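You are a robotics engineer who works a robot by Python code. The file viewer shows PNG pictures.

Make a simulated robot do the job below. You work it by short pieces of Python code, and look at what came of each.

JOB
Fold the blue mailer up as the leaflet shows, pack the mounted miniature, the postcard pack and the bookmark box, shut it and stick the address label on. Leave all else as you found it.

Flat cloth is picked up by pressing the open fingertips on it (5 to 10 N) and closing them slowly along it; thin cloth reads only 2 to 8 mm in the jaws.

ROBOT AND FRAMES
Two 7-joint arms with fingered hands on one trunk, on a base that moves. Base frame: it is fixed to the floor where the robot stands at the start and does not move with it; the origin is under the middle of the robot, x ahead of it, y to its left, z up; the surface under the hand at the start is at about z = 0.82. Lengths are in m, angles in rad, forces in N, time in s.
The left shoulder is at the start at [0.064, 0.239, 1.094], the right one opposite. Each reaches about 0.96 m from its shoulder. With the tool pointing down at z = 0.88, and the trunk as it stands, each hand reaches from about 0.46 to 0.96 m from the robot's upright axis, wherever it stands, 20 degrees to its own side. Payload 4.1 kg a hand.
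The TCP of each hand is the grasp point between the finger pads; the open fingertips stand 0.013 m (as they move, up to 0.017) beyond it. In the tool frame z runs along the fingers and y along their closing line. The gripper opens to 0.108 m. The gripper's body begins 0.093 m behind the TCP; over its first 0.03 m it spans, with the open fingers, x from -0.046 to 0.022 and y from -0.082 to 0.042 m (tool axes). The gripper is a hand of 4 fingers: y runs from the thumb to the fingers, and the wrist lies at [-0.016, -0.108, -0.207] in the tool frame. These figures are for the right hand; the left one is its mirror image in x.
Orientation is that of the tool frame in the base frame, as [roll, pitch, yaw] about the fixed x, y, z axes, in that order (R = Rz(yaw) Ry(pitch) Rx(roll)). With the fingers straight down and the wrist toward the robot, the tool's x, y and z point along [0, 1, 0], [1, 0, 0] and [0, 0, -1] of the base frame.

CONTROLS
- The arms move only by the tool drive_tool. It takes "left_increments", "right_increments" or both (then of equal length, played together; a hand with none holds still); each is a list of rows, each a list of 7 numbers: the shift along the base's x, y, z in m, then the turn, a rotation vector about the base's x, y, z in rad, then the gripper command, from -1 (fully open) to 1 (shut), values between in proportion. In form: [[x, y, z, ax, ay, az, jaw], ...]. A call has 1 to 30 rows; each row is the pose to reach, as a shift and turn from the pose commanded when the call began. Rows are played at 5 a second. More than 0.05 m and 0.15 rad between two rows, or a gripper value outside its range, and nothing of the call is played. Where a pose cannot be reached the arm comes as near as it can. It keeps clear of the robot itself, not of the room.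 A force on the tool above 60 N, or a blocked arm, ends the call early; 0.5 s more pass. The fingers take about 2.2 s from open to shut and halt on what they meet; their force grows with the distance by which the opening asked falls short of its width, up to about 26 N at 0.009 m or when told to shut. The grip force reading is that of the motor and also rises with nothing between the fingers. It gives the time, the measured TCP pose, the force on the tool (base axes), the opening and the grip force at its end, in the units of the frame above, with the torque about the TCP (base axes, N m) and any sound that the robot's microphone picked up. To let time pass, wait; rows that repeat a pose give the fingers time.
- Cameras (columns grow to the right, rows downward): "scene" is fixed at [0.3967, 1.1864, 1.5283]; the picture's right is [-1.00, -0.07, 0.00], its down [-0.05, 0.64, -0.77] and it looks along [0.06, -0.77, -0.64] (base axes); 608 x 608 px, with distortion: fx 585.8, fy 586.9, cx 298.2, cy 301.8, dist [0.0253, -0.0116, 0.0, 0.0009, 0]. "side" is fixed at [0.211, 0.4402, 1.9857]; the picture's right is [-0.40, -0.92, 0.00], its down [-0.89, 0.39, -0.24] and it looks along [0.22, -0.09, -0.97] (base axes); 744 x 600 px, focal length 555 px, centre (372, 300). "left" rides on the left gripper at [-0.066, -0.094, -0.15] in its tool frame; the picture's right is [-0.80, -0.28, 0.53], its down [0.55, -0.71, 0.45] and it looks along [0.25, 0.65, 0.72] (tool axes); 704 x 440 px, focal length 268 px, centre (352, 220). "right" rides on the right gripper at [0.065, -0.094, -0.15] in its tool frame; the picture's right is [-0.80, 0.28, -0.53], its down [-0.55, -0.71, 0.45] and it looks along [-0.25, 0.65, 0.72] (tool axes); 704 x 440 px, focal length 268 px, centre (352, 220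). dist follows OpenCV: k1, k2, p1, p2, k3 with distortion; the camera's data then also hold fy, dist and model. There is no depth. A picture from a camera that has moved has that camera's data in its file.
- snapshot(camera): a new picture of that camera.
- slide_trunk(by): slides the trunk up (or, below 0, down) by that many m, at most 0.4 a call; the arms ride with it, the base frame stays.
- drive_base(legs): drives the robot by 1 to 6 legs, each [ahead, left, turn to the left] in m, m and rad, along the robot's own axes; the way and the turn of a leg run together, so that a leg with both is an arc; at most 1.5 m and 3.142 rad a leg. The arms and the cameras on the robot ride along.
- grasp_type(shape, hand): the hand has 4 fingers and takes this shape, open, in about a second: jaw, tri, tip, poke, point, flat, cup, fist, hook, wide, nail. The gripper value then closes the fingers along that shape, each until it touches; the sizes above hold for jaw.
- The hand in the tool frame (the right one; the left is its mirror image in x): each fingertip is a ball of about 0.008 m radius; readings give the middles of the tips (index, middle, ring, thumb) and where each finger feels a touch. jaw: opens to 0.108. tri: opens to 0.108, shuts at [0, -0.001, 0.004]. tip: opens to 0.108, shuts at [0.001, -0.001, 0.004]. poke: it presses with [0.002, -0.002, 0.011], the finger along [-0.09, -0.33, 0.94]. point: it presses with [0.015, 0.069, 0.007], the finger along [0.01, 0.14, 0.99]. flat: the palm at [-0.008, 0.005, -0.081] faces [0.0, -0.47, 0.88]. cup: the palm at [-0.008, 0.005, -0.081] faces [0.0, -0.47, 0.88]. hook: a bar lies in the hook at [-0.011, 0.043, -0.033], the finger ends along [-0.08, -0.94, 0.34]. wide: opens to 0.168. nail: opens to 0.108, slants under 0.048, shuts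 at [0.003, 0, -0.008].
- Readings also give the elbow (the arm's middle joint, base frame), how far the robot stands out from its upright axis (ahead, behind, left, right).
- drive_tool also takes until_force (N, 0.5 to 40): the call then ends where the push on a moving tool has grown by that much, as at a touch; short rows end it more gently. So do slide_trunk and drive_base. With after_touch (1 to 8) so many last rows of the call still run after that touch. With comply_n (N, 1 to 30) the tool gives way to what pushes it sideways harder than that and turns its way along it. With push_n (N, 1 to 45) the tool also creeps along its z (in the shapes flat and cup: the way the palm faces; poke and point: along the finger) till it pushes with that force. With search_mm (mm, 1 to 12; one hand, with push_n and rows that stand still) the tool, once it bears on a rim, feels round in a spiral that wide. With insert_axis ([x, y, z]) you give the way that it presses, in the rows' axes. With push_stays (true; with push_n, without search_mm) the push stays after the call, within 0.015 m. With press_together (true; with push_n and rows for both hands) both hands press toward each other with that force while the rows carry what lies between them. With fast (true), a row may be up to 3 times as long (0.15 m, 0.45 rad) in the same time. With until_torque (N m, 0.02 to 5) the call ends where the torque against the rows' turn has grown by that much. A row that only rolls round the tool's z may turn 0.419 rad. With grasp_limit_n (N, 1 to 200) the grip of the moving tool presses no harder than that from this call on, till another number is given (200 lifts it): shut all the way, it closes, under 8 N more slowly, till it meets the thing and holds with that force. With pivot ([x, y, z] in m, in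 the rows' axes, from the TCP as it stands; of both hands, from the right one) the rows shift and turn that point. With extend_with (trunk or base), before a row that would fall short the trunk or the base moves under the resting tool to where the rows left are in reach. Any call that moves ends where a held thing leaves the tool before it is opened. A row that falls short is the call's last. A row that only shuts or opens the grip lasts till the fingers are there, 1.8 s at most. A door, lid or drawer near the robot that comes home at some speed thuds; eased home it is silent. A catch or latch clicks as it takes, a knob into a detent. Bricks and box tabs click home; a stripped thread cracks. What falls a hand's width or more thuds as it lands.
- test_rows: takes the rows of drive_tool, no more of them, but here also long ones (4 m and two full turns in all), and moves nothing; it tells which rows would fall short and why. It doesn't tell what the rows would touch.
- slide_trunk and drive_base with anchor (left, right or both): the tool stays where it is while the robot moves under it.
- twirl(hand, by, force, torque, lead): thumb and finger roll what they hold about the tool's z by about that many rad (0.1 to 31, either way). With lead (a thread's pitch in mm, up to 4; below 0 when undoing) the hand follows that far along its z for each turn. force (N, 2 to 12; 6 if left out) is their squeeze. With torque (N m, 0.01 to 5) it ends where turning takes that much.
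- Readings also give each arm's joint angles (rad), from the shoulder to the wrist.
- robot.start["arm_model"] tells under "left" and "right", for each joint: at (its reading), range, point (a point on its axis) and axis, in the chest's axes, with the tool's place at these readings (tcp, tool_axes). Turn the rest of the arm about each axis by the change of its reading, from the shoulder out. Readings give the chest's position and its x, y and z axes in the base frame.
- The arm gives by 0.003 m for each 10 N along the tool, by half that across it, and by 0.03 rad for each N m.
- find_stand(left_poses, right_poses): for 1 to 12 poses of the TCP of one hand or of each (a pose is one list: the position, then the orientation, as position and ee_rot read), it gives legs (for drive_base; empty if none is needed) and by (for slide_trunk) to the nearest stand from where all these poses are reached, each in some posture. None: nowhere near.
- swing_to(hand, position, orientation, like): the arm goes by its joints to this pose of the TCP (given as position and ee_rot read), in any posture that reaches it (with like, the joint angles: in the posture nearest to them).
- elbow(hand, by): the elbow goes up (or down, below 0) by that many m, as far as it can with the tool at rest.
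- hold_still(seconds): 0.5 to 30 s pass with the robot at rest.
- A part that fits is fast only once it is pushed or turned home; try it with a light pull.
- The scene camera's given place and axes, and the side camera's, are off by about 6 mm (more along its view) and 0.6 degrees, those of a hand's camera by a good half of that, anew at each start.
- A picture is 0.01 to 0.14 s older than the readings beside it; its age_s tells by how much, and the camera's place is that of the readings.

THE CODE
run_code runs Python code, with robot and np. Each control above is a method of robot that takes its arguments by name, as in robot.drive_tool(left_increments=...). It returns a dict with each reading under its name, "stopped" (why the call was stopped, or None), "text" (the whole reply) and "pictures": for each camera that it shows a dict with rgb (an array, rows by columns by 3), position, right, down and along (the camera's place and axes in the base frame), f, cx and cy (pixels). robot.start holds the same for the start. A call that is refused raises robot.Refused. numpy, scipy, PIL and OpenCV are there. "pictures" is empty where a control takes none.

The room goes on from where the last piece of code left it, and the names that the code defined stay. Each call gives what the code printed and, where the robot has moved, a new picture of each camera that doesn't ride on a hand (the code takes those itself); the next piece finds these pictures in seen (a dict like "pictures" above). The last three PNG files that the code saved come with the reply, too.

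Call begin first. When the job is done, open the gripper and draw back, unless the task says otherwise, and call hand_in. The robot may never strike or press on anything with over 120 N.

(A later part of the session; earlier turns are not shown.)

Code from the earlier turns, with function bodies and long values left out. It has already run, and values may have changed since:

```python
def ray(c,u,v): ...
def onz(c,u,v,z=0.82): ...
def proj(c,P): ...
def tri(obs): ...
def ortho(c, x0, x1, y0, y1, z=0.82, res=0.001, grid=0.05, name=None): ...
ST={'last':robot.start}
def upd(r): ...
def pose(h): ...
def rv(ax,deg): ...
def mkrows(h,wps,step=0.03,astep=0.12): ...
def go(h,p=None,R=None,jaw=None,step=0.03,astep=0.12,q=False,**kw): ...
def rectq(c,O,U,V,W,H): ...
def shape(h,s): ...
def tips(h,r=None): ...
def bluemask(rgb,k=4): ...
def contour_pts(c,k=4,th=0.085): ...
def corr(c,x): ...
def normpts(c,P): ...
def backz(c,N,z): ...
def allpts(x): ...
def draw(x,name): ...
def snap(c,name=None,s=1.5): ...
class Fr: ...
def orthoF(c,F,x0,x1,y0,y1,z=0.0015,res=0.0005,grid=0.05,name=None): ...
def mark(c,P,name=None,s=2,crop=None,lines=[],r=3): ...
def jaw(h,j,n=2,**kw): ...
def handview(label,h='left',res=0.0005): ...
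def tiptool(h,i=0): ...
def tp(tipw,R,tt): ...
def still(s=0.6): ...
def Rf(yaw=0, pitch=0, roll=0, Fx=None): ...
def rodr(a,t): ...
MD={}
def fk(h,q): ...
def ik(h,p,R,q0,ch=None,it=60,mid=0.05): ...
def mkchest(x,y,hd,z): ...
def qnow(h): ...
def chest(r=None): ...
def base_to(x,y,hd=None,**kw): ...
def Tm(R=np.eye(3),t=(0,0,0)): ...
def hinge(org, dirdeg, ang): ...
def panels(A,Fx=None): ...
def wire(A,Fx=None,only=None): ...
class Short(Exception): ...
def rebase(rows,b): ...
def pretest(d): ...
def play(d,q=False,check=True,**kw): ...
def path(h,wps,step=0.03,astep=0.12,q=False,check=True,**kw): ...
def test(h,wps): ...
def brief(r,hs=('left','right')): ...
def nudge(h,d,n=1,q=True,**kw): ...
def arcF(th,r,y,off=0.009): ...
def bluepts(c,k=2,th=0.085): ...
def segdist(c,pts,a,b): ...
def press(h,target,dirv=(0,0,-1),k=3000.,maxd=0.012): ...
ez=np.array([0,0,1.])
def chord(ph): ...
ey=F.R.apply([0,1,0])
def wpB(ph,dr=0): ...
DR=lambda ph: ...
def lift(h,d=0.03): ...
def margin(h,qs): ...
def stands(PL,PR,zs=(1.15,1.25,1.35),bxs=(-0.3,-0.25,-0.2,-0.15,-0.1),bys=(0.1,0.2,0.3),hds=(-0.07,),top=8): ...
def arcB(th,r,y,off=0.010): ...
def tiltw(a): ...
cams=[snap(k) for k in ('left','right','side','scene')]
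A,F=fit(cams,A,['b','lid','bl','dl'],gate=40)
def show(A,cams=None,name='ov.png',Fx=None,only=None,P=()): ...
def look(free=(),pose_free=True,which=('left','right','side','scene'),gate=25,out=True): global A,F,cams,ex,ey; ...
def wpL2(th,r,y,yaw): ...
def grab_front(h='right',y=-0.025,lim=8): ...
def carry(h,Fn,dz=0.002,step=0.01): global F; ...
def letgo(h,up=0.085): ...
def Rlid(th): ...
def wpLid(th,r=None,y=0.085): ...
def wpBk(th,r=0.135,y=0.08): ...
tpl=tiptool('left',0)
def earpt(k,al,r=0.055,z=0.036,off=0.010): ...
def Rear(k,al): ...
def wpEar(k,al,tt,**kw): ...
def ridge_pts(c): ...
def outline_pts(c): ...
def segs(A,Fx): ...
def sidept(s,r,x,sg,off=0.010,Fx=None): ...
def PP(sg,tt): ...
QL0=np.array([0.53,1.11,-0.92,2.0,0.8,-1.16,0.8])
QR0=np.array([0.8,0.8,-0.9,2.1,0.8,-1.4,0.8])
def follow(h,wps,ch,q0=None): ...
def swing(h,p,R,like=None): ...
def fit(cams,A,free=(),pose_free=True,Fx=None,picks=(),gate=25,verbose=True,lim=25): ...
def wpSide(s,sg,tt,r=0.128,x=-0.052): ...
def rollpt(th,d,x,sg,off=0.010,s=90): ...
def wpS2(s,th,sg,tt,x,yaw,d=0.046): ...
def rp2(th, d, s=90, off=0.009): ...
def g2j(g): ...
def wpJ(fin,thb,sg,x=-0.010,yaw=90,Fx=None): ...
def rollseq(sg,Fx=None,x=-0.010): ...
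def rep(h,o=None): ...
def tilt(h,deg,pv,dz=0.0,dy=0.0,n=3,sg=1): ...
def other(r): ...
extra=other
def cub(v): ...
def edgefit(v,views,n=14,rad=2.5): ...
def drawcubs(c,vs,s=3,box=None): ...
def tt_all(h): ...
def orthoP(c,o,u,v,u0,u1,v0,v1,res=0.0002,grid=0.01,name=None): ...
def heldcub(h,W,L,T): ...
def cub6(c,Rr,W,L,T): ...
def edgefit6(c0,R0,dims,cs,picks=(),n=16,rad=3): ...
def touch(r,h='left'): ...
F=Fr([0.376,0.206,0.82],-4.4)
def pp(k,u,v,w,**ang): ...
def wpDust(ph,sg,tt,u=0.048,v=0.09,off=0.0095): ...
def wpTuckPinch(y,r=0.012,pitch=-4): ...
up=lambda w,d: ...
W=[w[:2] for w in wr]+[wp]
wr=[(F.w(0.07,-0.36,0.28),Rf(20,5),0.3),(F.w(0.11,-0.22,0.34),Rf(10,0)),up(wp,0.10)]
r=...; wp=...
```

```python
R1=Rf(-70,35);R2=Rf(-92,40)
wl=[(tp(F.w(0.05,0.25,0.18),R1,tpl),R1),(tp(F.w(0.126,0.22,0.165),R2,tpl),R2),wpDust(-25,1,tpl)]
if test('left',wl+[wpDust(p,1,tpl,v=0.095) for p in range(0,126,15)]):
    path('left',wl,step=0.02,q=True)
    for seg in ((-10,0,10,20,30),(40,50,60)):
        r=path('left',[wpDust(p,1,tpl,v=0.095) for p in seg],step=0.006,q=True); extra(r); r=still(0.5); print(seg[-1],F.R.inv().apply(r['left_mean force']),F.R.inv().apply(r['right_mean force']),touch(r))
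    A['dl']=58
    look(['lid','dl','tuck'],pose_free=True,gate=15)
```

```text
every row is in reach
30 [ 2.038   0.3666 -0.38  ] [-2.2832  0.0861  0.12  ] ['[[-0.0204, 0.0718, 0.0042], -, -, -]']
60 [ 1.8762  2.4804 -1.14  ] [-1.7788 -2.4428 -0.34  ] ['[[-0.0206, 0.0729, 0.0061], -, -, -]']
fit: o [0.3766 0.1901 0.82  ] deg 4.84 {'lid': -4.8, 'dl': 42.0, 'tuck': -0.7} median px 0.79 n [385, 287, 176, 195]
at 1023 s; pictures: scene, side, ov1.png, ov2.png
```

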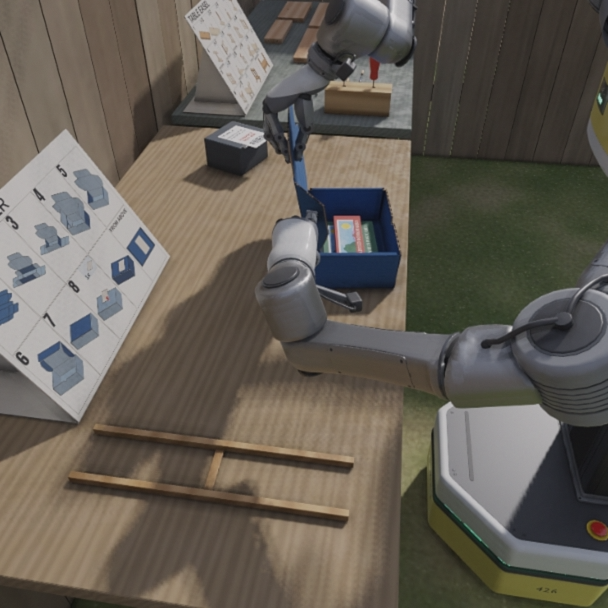

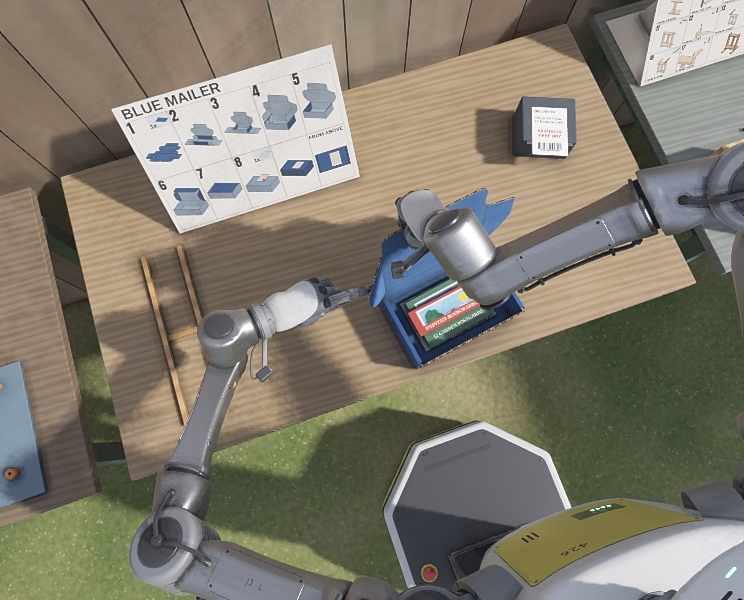

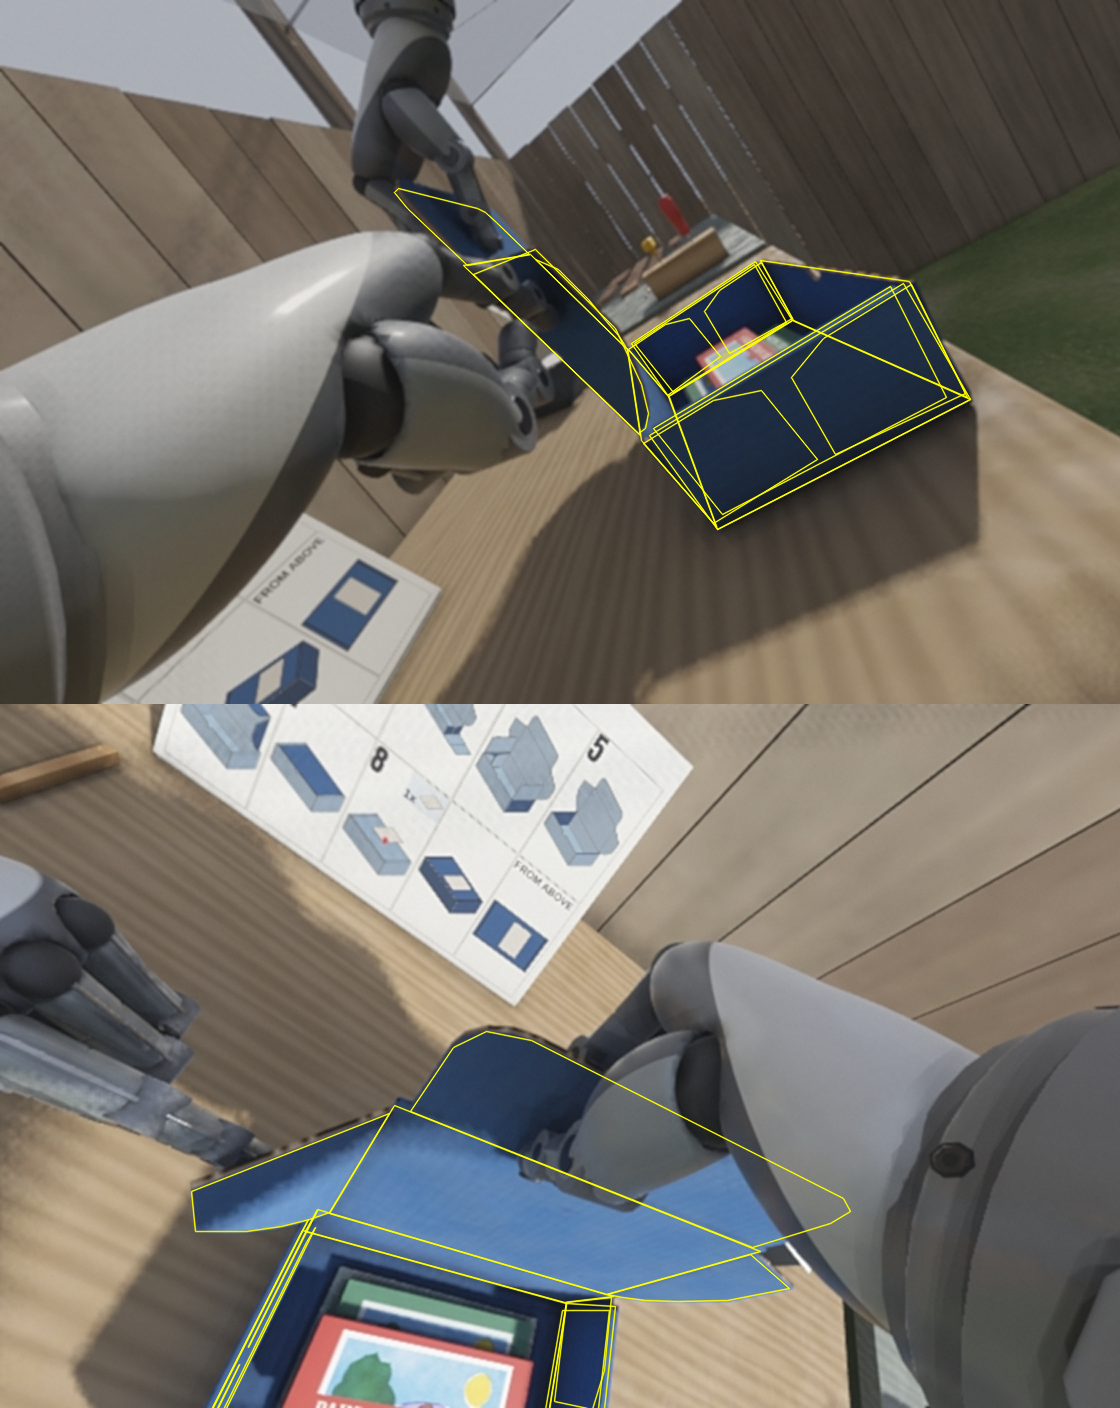

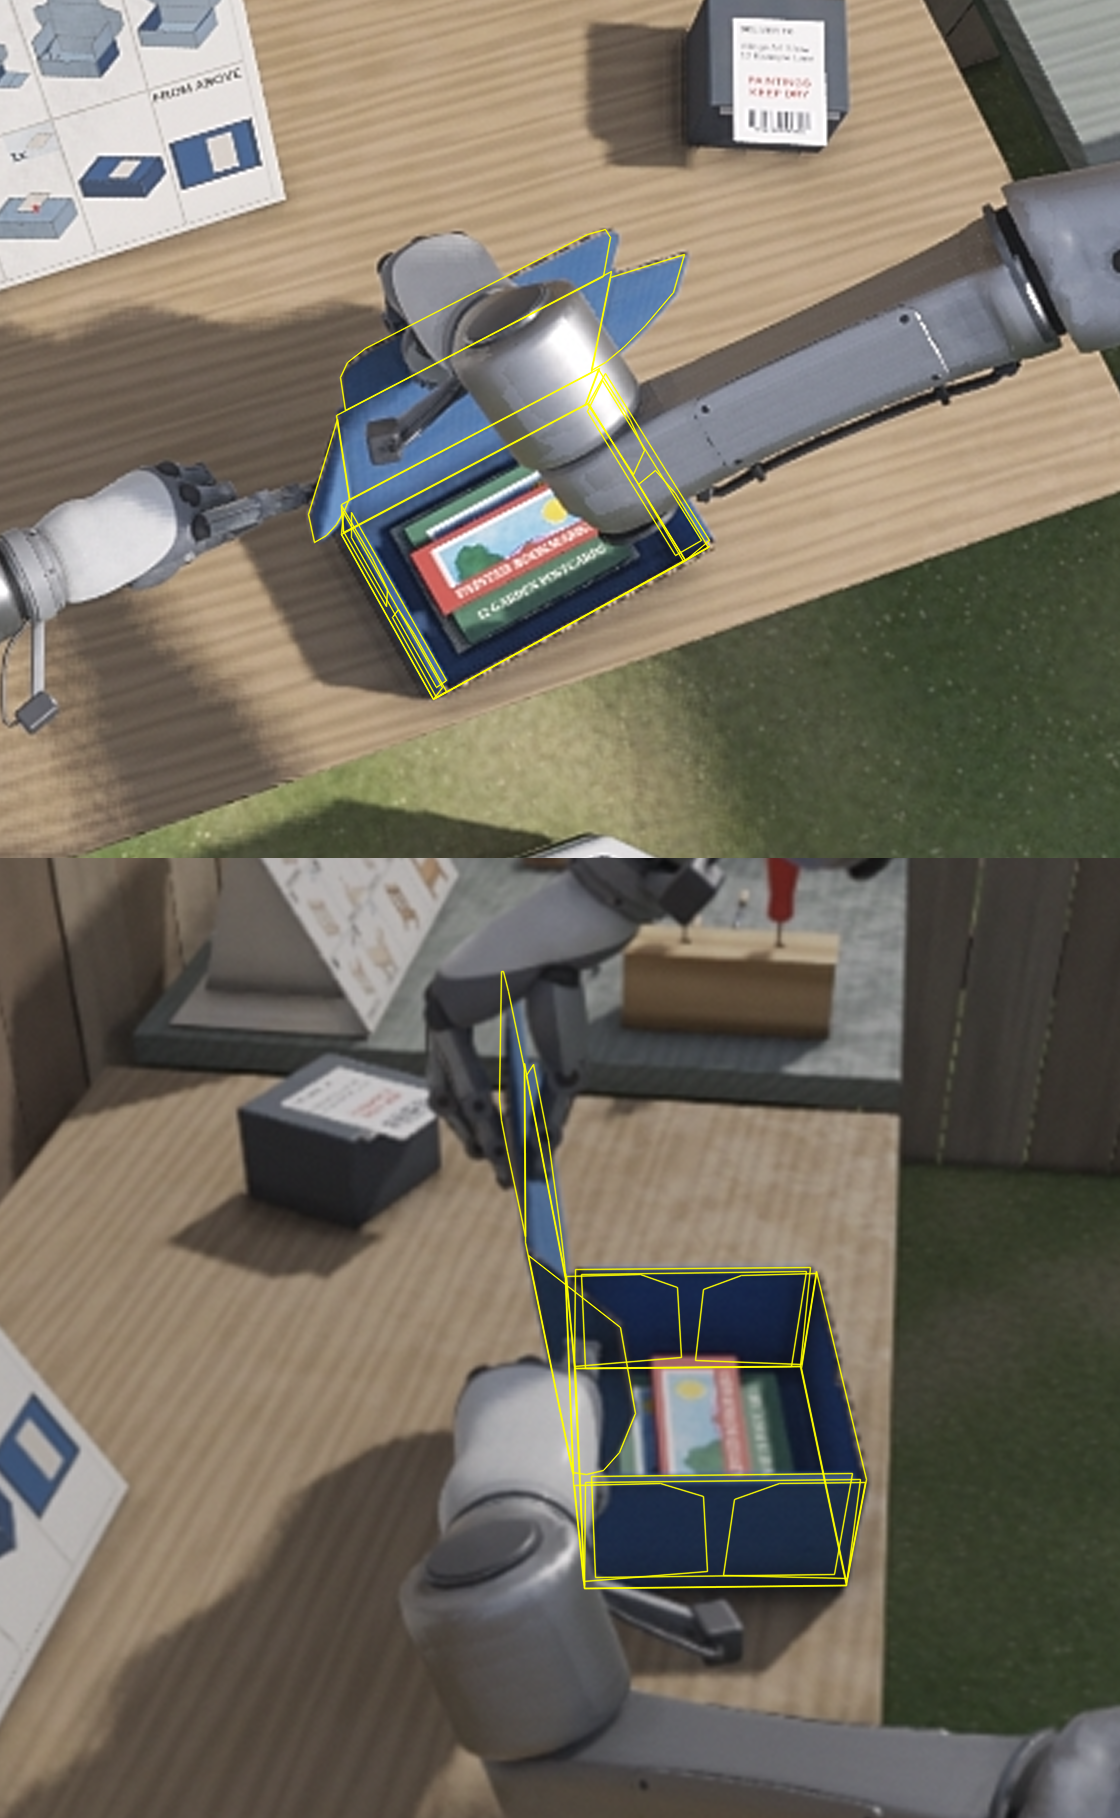

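```python
for tgt in (62,82,100):
    a0=A['dl']; r=path('left',[wpDust(p,1,tpl,u=0.050,v=0.095) for p in np.linspace(a0+6,tgt,3)],step=0.005,q=True); extra(r); r=still(0.5); print(tgt,F.R.inv().apply(r['left_mean force']),F.R.inv().apply(r['right_mean force']),touch(r))
    A['dl']=tgt-3
    look(['lid','dl','tuck'],pose_free=True,gate=15,out=(tgt==100))
    if abs(A['dl']-tgt)>15: break
```

```text
62 [2.0456 1.4025 0.01  ] [-2.255  -1.5052 -0.33  ] ['[[-0.0197, 0.0729, 0.0058], -, -, -]']
fit: o [0.3793 0.1862 0.82  ] deg 6.63 {'lid': -4.0, 'dl': 55.8, 'tuck': 1.3} median px 0.71 n [380, 242, 164, 121]
82 [0.545  1.2253 0.09  ] [-0.8469 -1.7439  0.21  ] ['[[-0.0207, 0.0733, 0.0057], -, -, -]']
fit: o [0.3814 0.1875 0.82  ] deg 6.88 {'lid': -3.9, 'dl': 84.4, 'tuck': 2.5} median px 0.67 n [393, 360, 190, 118]
100 [-0.2327  1.6599 -0.38  ] [ 0.3145 -1.6496  0.2   ] ['[[-0.0198, 0.0753, 0.0053], -, -, -]']
fit: o [0.385  0.1882 0.82  ] deg 6.52 {'lid': -2.2, 'dl': 100.4, 'tuck': 0.6} median px 0.67 n [396, 385, 199, 126]
at 1030 s; pictures: scene, side, ov1.png, ov2.png
```

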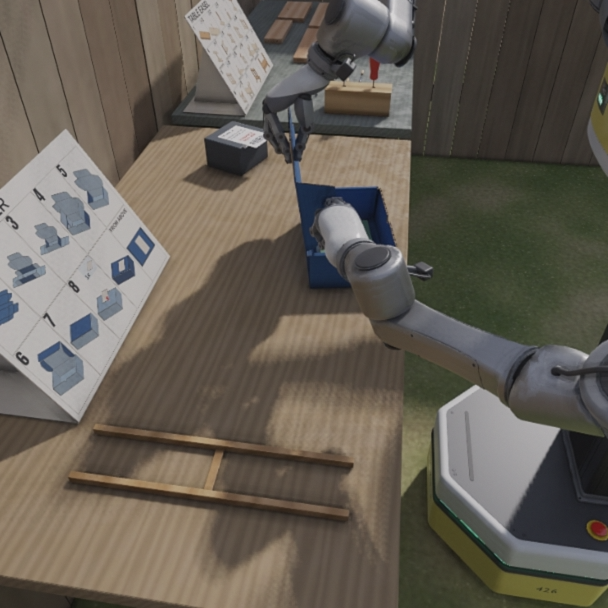

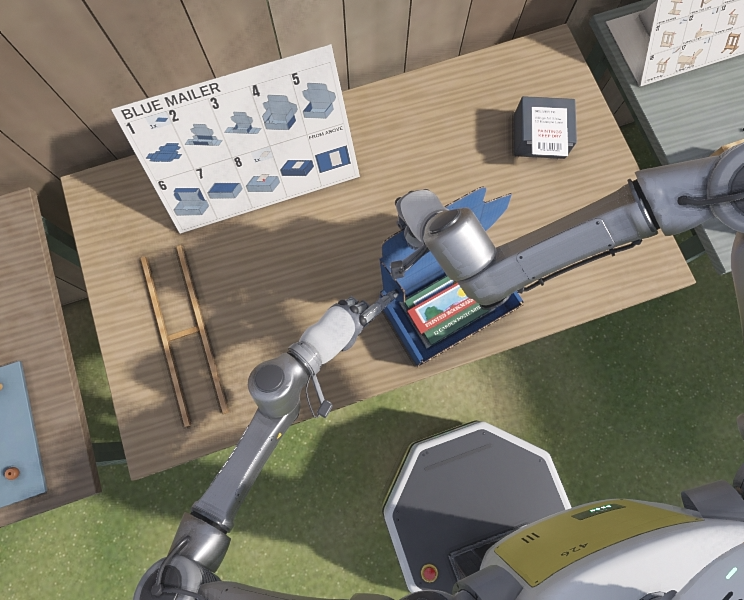

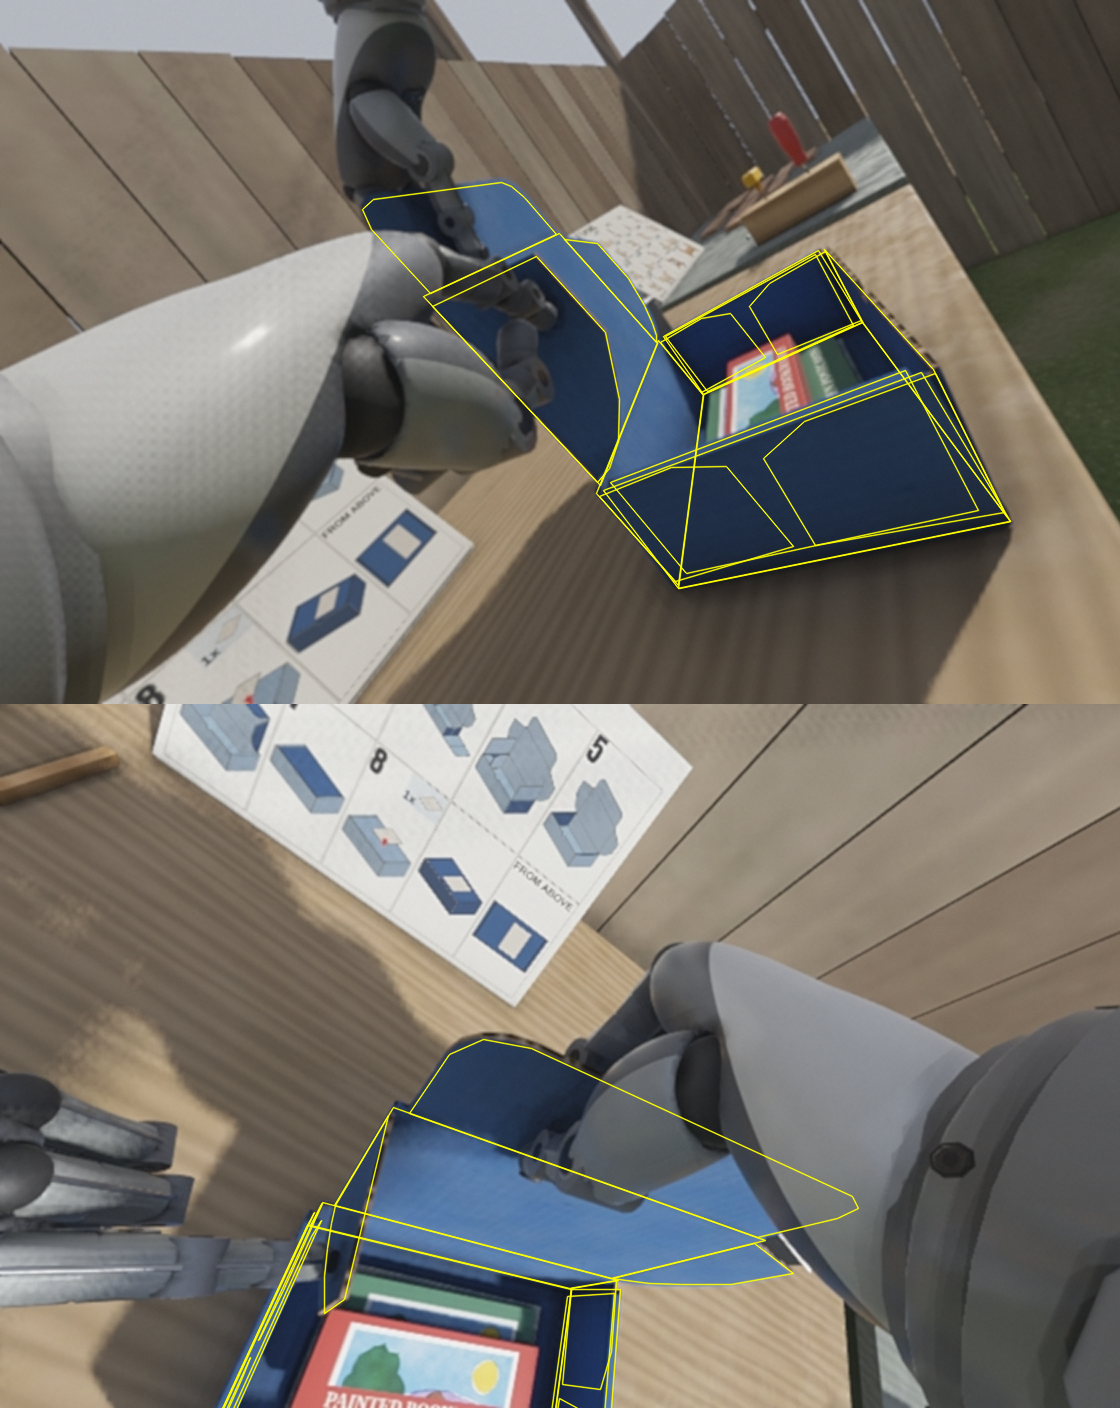

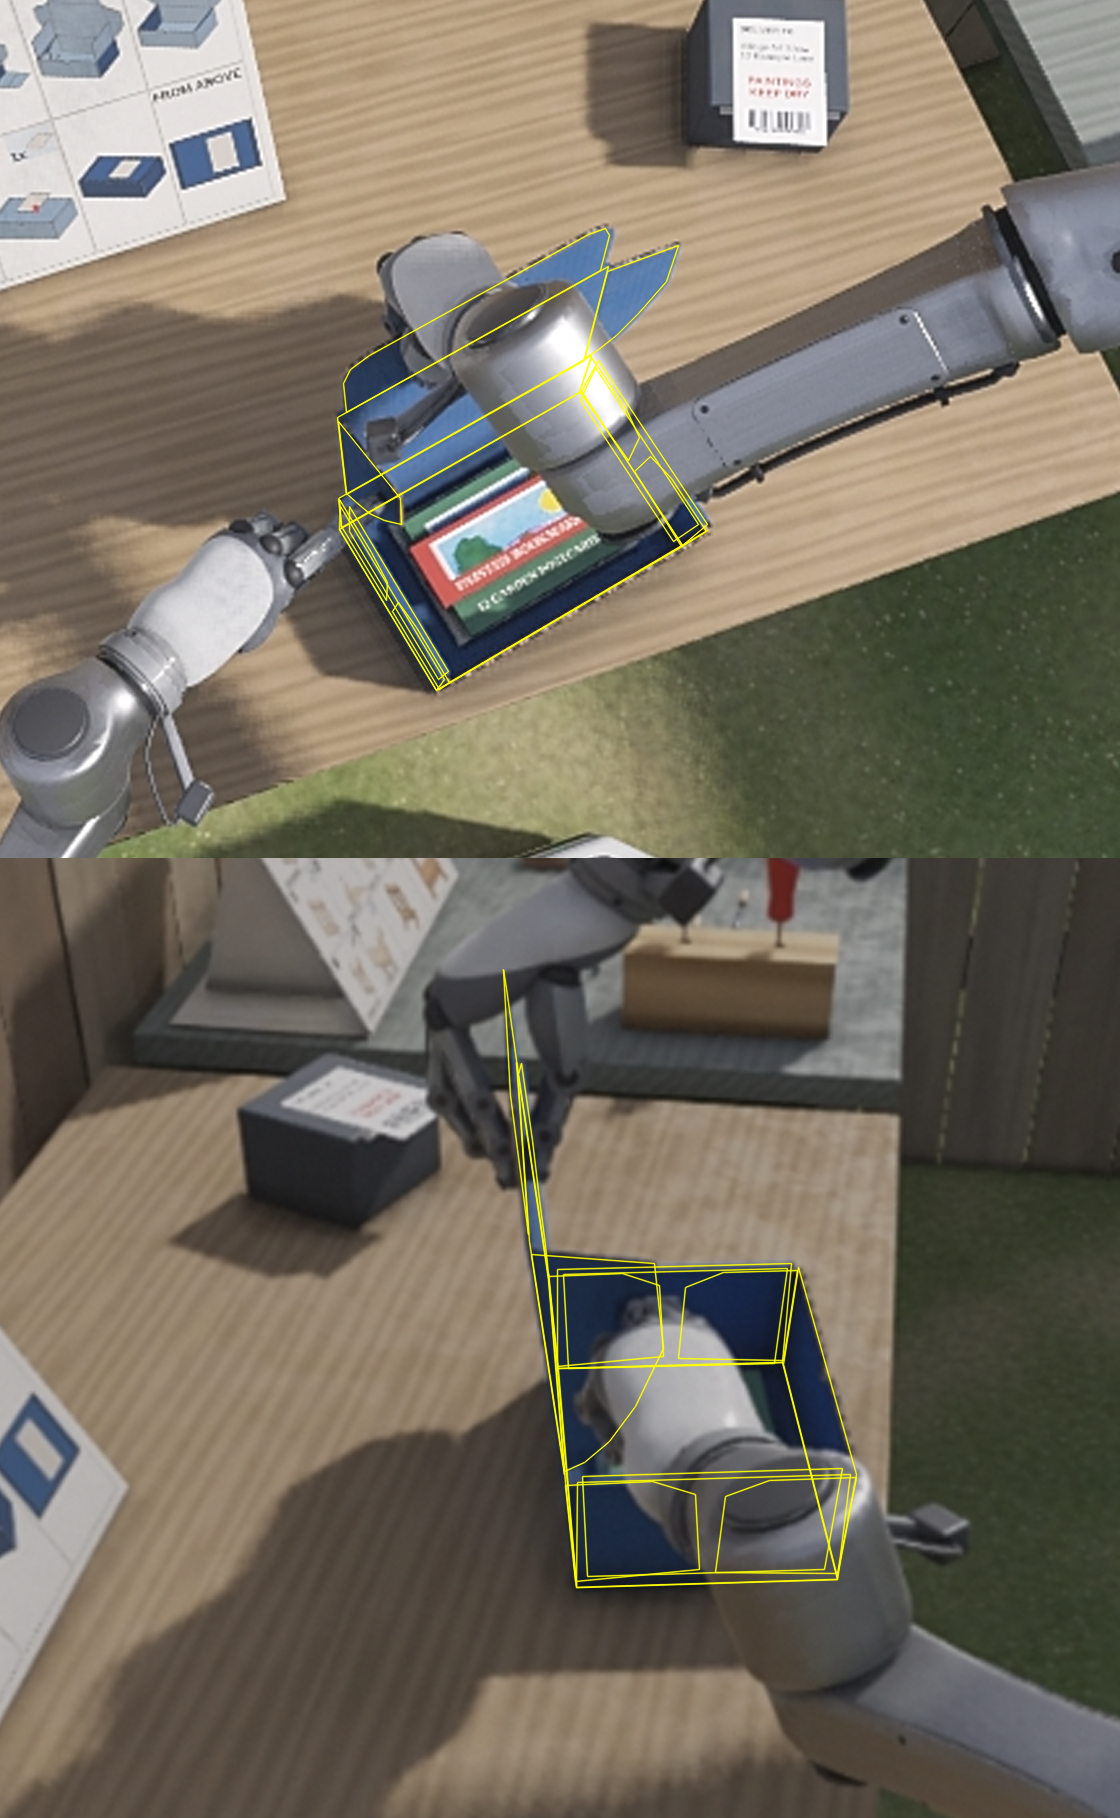

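```python
def sweep(h,sg,tt,a0,a1,n=3): return path(h,[wpDust(p,sg,tt,u=0.050,v=0.095) for p in np.linspace(a0,a1,n)],step=0.006,q=True)
sweep('left',1,tpl,106,117); still(0.5); A['dl']=117
look(['lid','dl','tuck'],pose_free=True,gate=15,out=False)
sweep('left',1,tpl,105,62,5); still(0.5); A['dl']=85
look(['lid','dl','tuck'],pose_free=True,gate=15,out=False); show(A,cams[:2],'ov1.png')
```

```text
fit: o [0.3861 0.1877 0.82  ] deg 6.28 {'lid': -2.0, 'dl': 120.2, 'tuck': 1.0} median px 0.73 n [357, 403, 177, 128]
fit: o [0.3827 0.2006 0.82  ] deg -0.80 {'lid': -0.8, 'dl': 79.6, 'tuck': -2.2} median px 0.66 n [398, 243, 161, 127]
at 1035 s; pictures: scene, side, ov1.png
```

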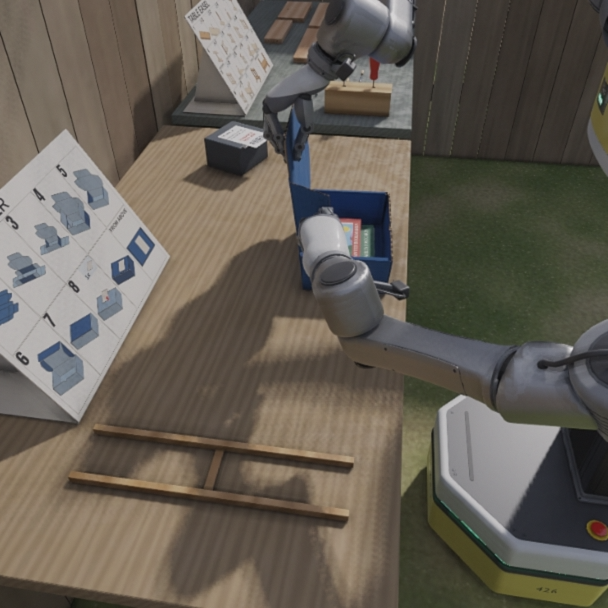

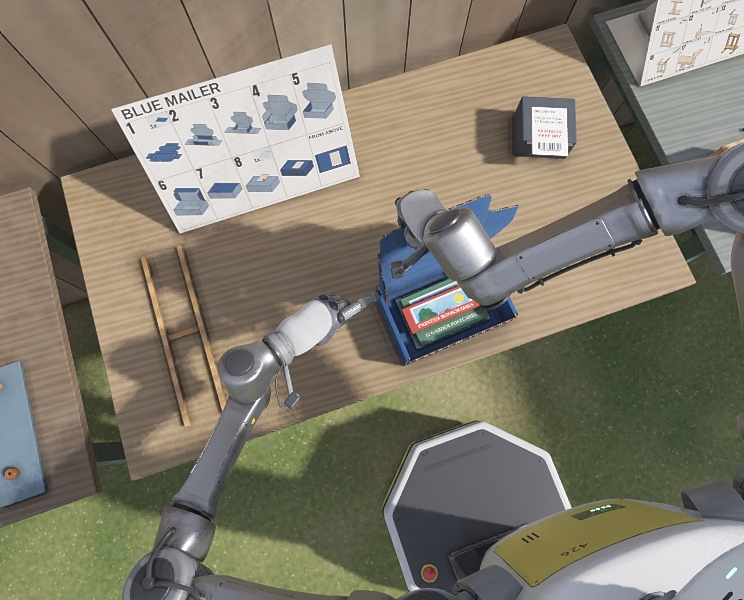

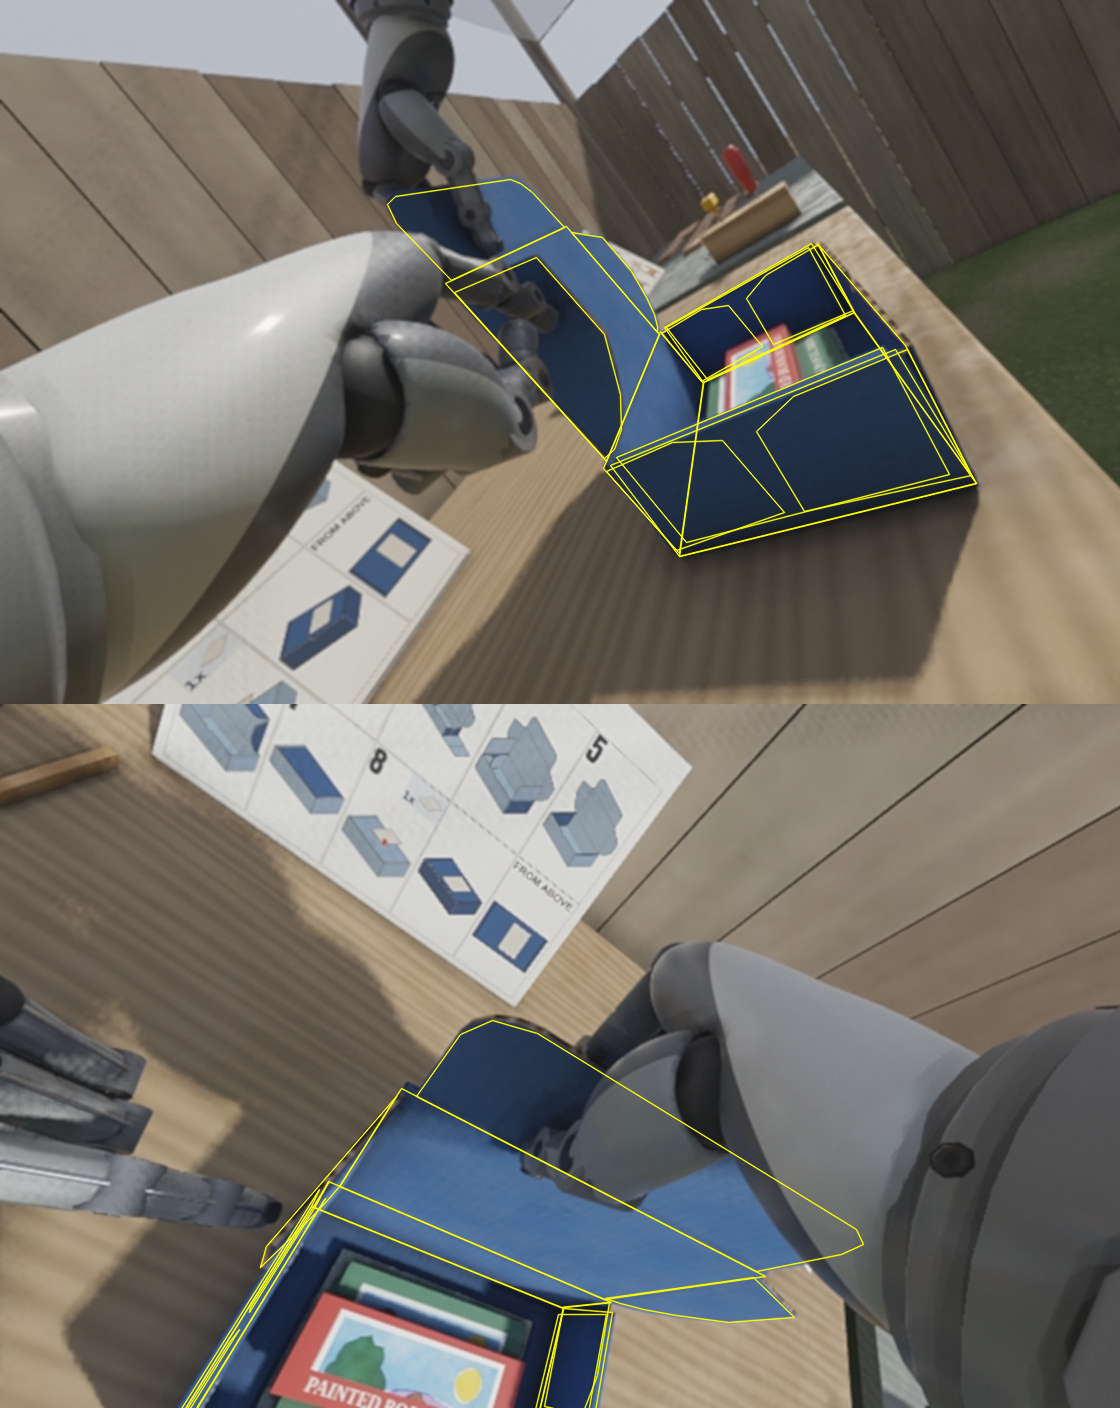

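```python
def fold(h,sg,tt,tgts,free=('lid','tuck')):
    k='dl' if sg>0 else 'dr'
    for tgt in tgts:
        sweep(h,sg,tt,A[k]+4,tgt,max(2,int((tgt-A[k])/10))); still(0.5); A[k]=tgt-3
        look(list(free)+[k],pose_free=True,gate=15,out=False)
        if abs(A[k]-tgt)>20: return False
    return True
fold('left',1,tpl,(105,122,130))
if A['dl']<129: fold('left',1,tpl,(132,))
sweep('left',1,tpl,118,65,6); still(0.5); A['dl']=90
look(['lid','dl','tuck'],pose_free=True,gate=15,out=False); show(A,cams[:2],'ov1.png')
```

```text
fit: o [0.3831 0.2002 0.82  ] deg -1.08 {'lid': -0.8, 'tuck': -1.8, 'dl': 106.3} median px 0.65 n [411, 385, 209, 147]
fit: o [0.3848 0.2008 0.82  ] deg -1.39 {'lid': -0.4, 'tuck': -0.6, 'dl': 125.0} median px 0.78 n [375, 396, 175, 152]
fit: o [0.387  0.2008 0.82  ] deg -1.40 {'lid': 0.3, 'tuck': -0.5, 'dl': 132.5} median px 0.84 n [401, 405, 173, 148]
fit: o [0.3876 0.2003 0.82  ] deg -1.05 {'lid': 1.1, 'dl': 95.0, 'tuck': -2.9} median px 0.78 n [235, 388, 181, 141]
at 1044 s; pictures: scene, side, ov1.png
```

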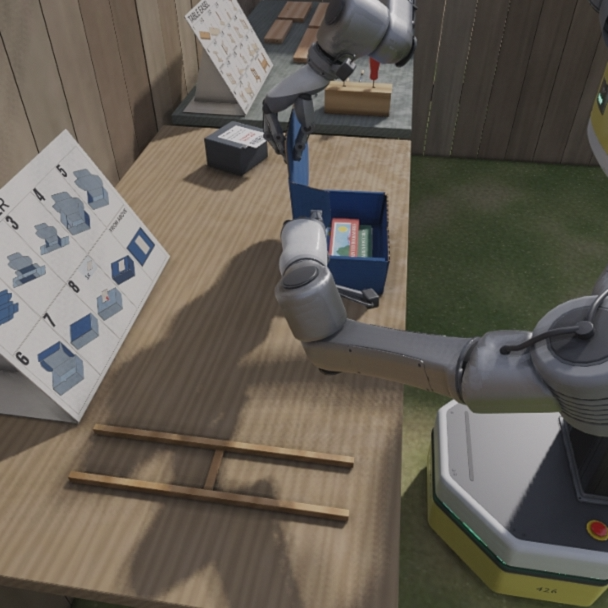

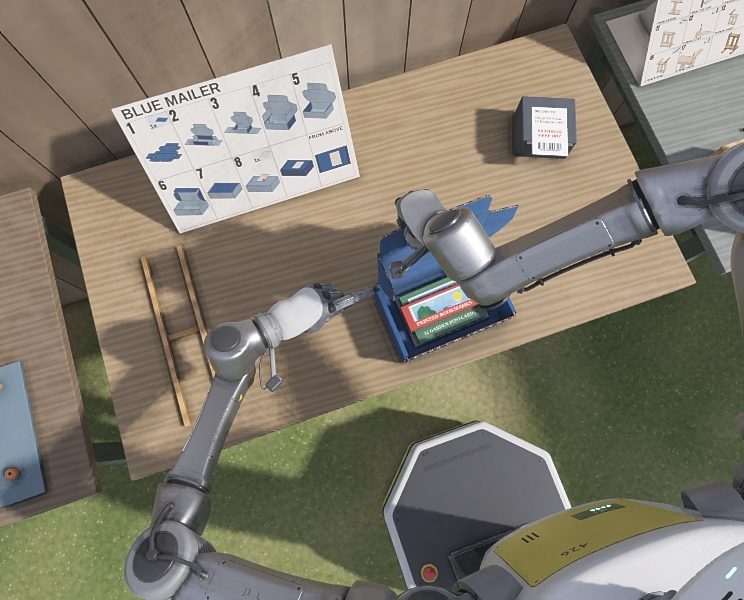

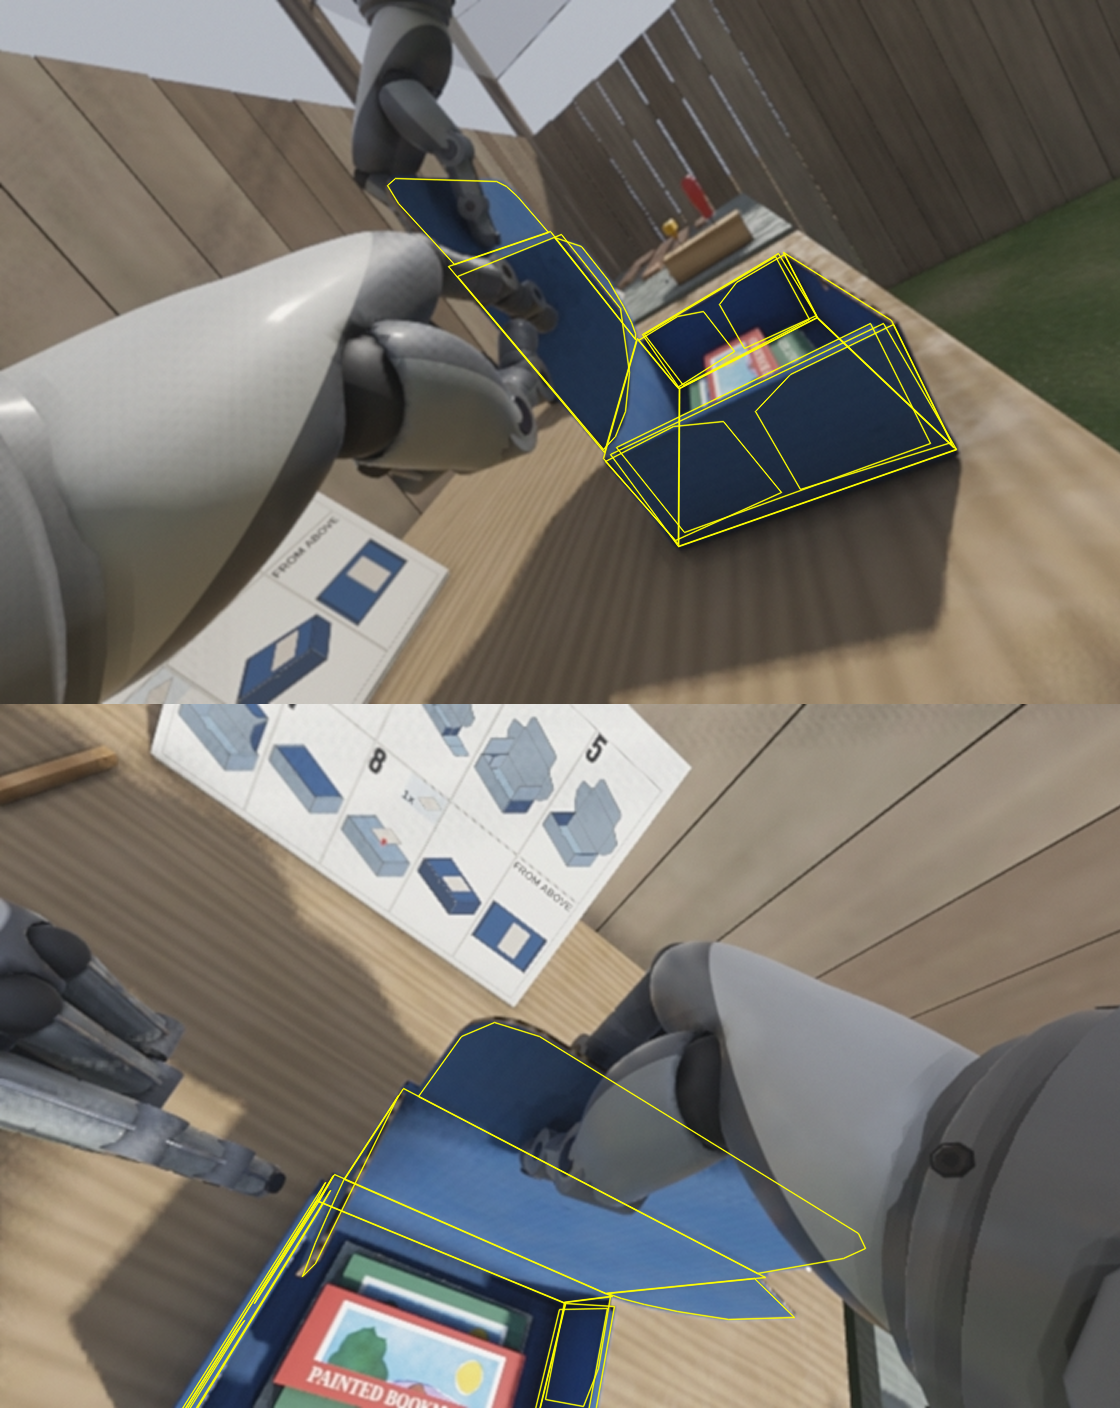

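```python
p,R=pose('left'); path('left',[(p+ey*0.06+ez*0.02,R)],q=True)
jaw('right',0.3,3); still(0.5); p,R=pose('right'); path('right',[(p+ez*0.10,R)],step=0.015,q=True)
wr=[(F.w(0.11,-0.22,0.34),Rf(20,5)),(F.w(0.10,-0.30,0.24),Rf(60,25))]
if test('right',wr): path('right',wr,q=True)
shape('right','point'); shape('left','jaw'); jaw('left',0.3,3)
look(['lid','dl','tuck'],pose_free=True,gate=12,out=False)
wp=wpTuckPinch(-0.05)
wl=[(F.w(0.10,0.27,0.27),Rf(-45,15)),(F.w(0.11,0.2,0.34),Rf(-15,0)),up(wp,0.10)]
if test('left',wl+[wp]):
    path('left',wl,q=True)
    look(['lid','tuck'],pose_free=True,gate=10,out=False); wp=wpTuckPinch(-0.05)
    path('left',[wp],step=0.012,until_force=3,q=True)
    r=jaw('left',1.0,4,grasp_limit_n=200); r=still(0.6); print(r['left_finger_gap'],r['left_finger_force'],r['left_mean force'],touch(r))
    look(['lid','tuck','dr'],pose_free=True,gate=12,out=False); show(A,cams[:2],'ov1.png')
```

```text
every row is in reach
right point tips [[0.0152, 0.0699, -0.0007], [-0.0097, -0.0082, -0.0578], [-0.0274, -0.0098, -0.0648], [0.0114, 0.0367, -0.0296]] gap 0.0
left jaw tips [[-0.0085, 0.0621, 0.0035], [0.0095, 0.0534, 0.0046], [0.028, 0.0555, 0.0025], [0.0073, -0.0578, 0.0035]] gap 0.1035
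fit: o [0.3869 0.2007 0.82  ] deg -1.08 {'lid': 1.0, 'dl': 93.5, 'tuck': -0.9} median px 0.77 n [391, 486, 257, 274]
every row is in reach
fit: o [0.3883 0.1997 0.82  ] deg -1.08 {'lid': 1.1, 'tuck': -1.3} median px 0.77 n [295, 478, 101, 311]
0.0001 26.1 [0.38, 0.28, -0.06] ['[[-0.0092, 0.0003, 0.0037], [0.011, -0.0012, 0.0033], [0.0275, -0.0001, -0.0002], [-0.0012, -0.0026, 0.0025]]']
fit: o [0.3883 0.1988 0.82  ] deg -0.98 {'lid': 2.3, 'tuck': -1.9, 'dr': 0.9} median px 0.81 n [333, 475, 82, 314]
at 1073 s; pictures: scene, side, ov1.png
```

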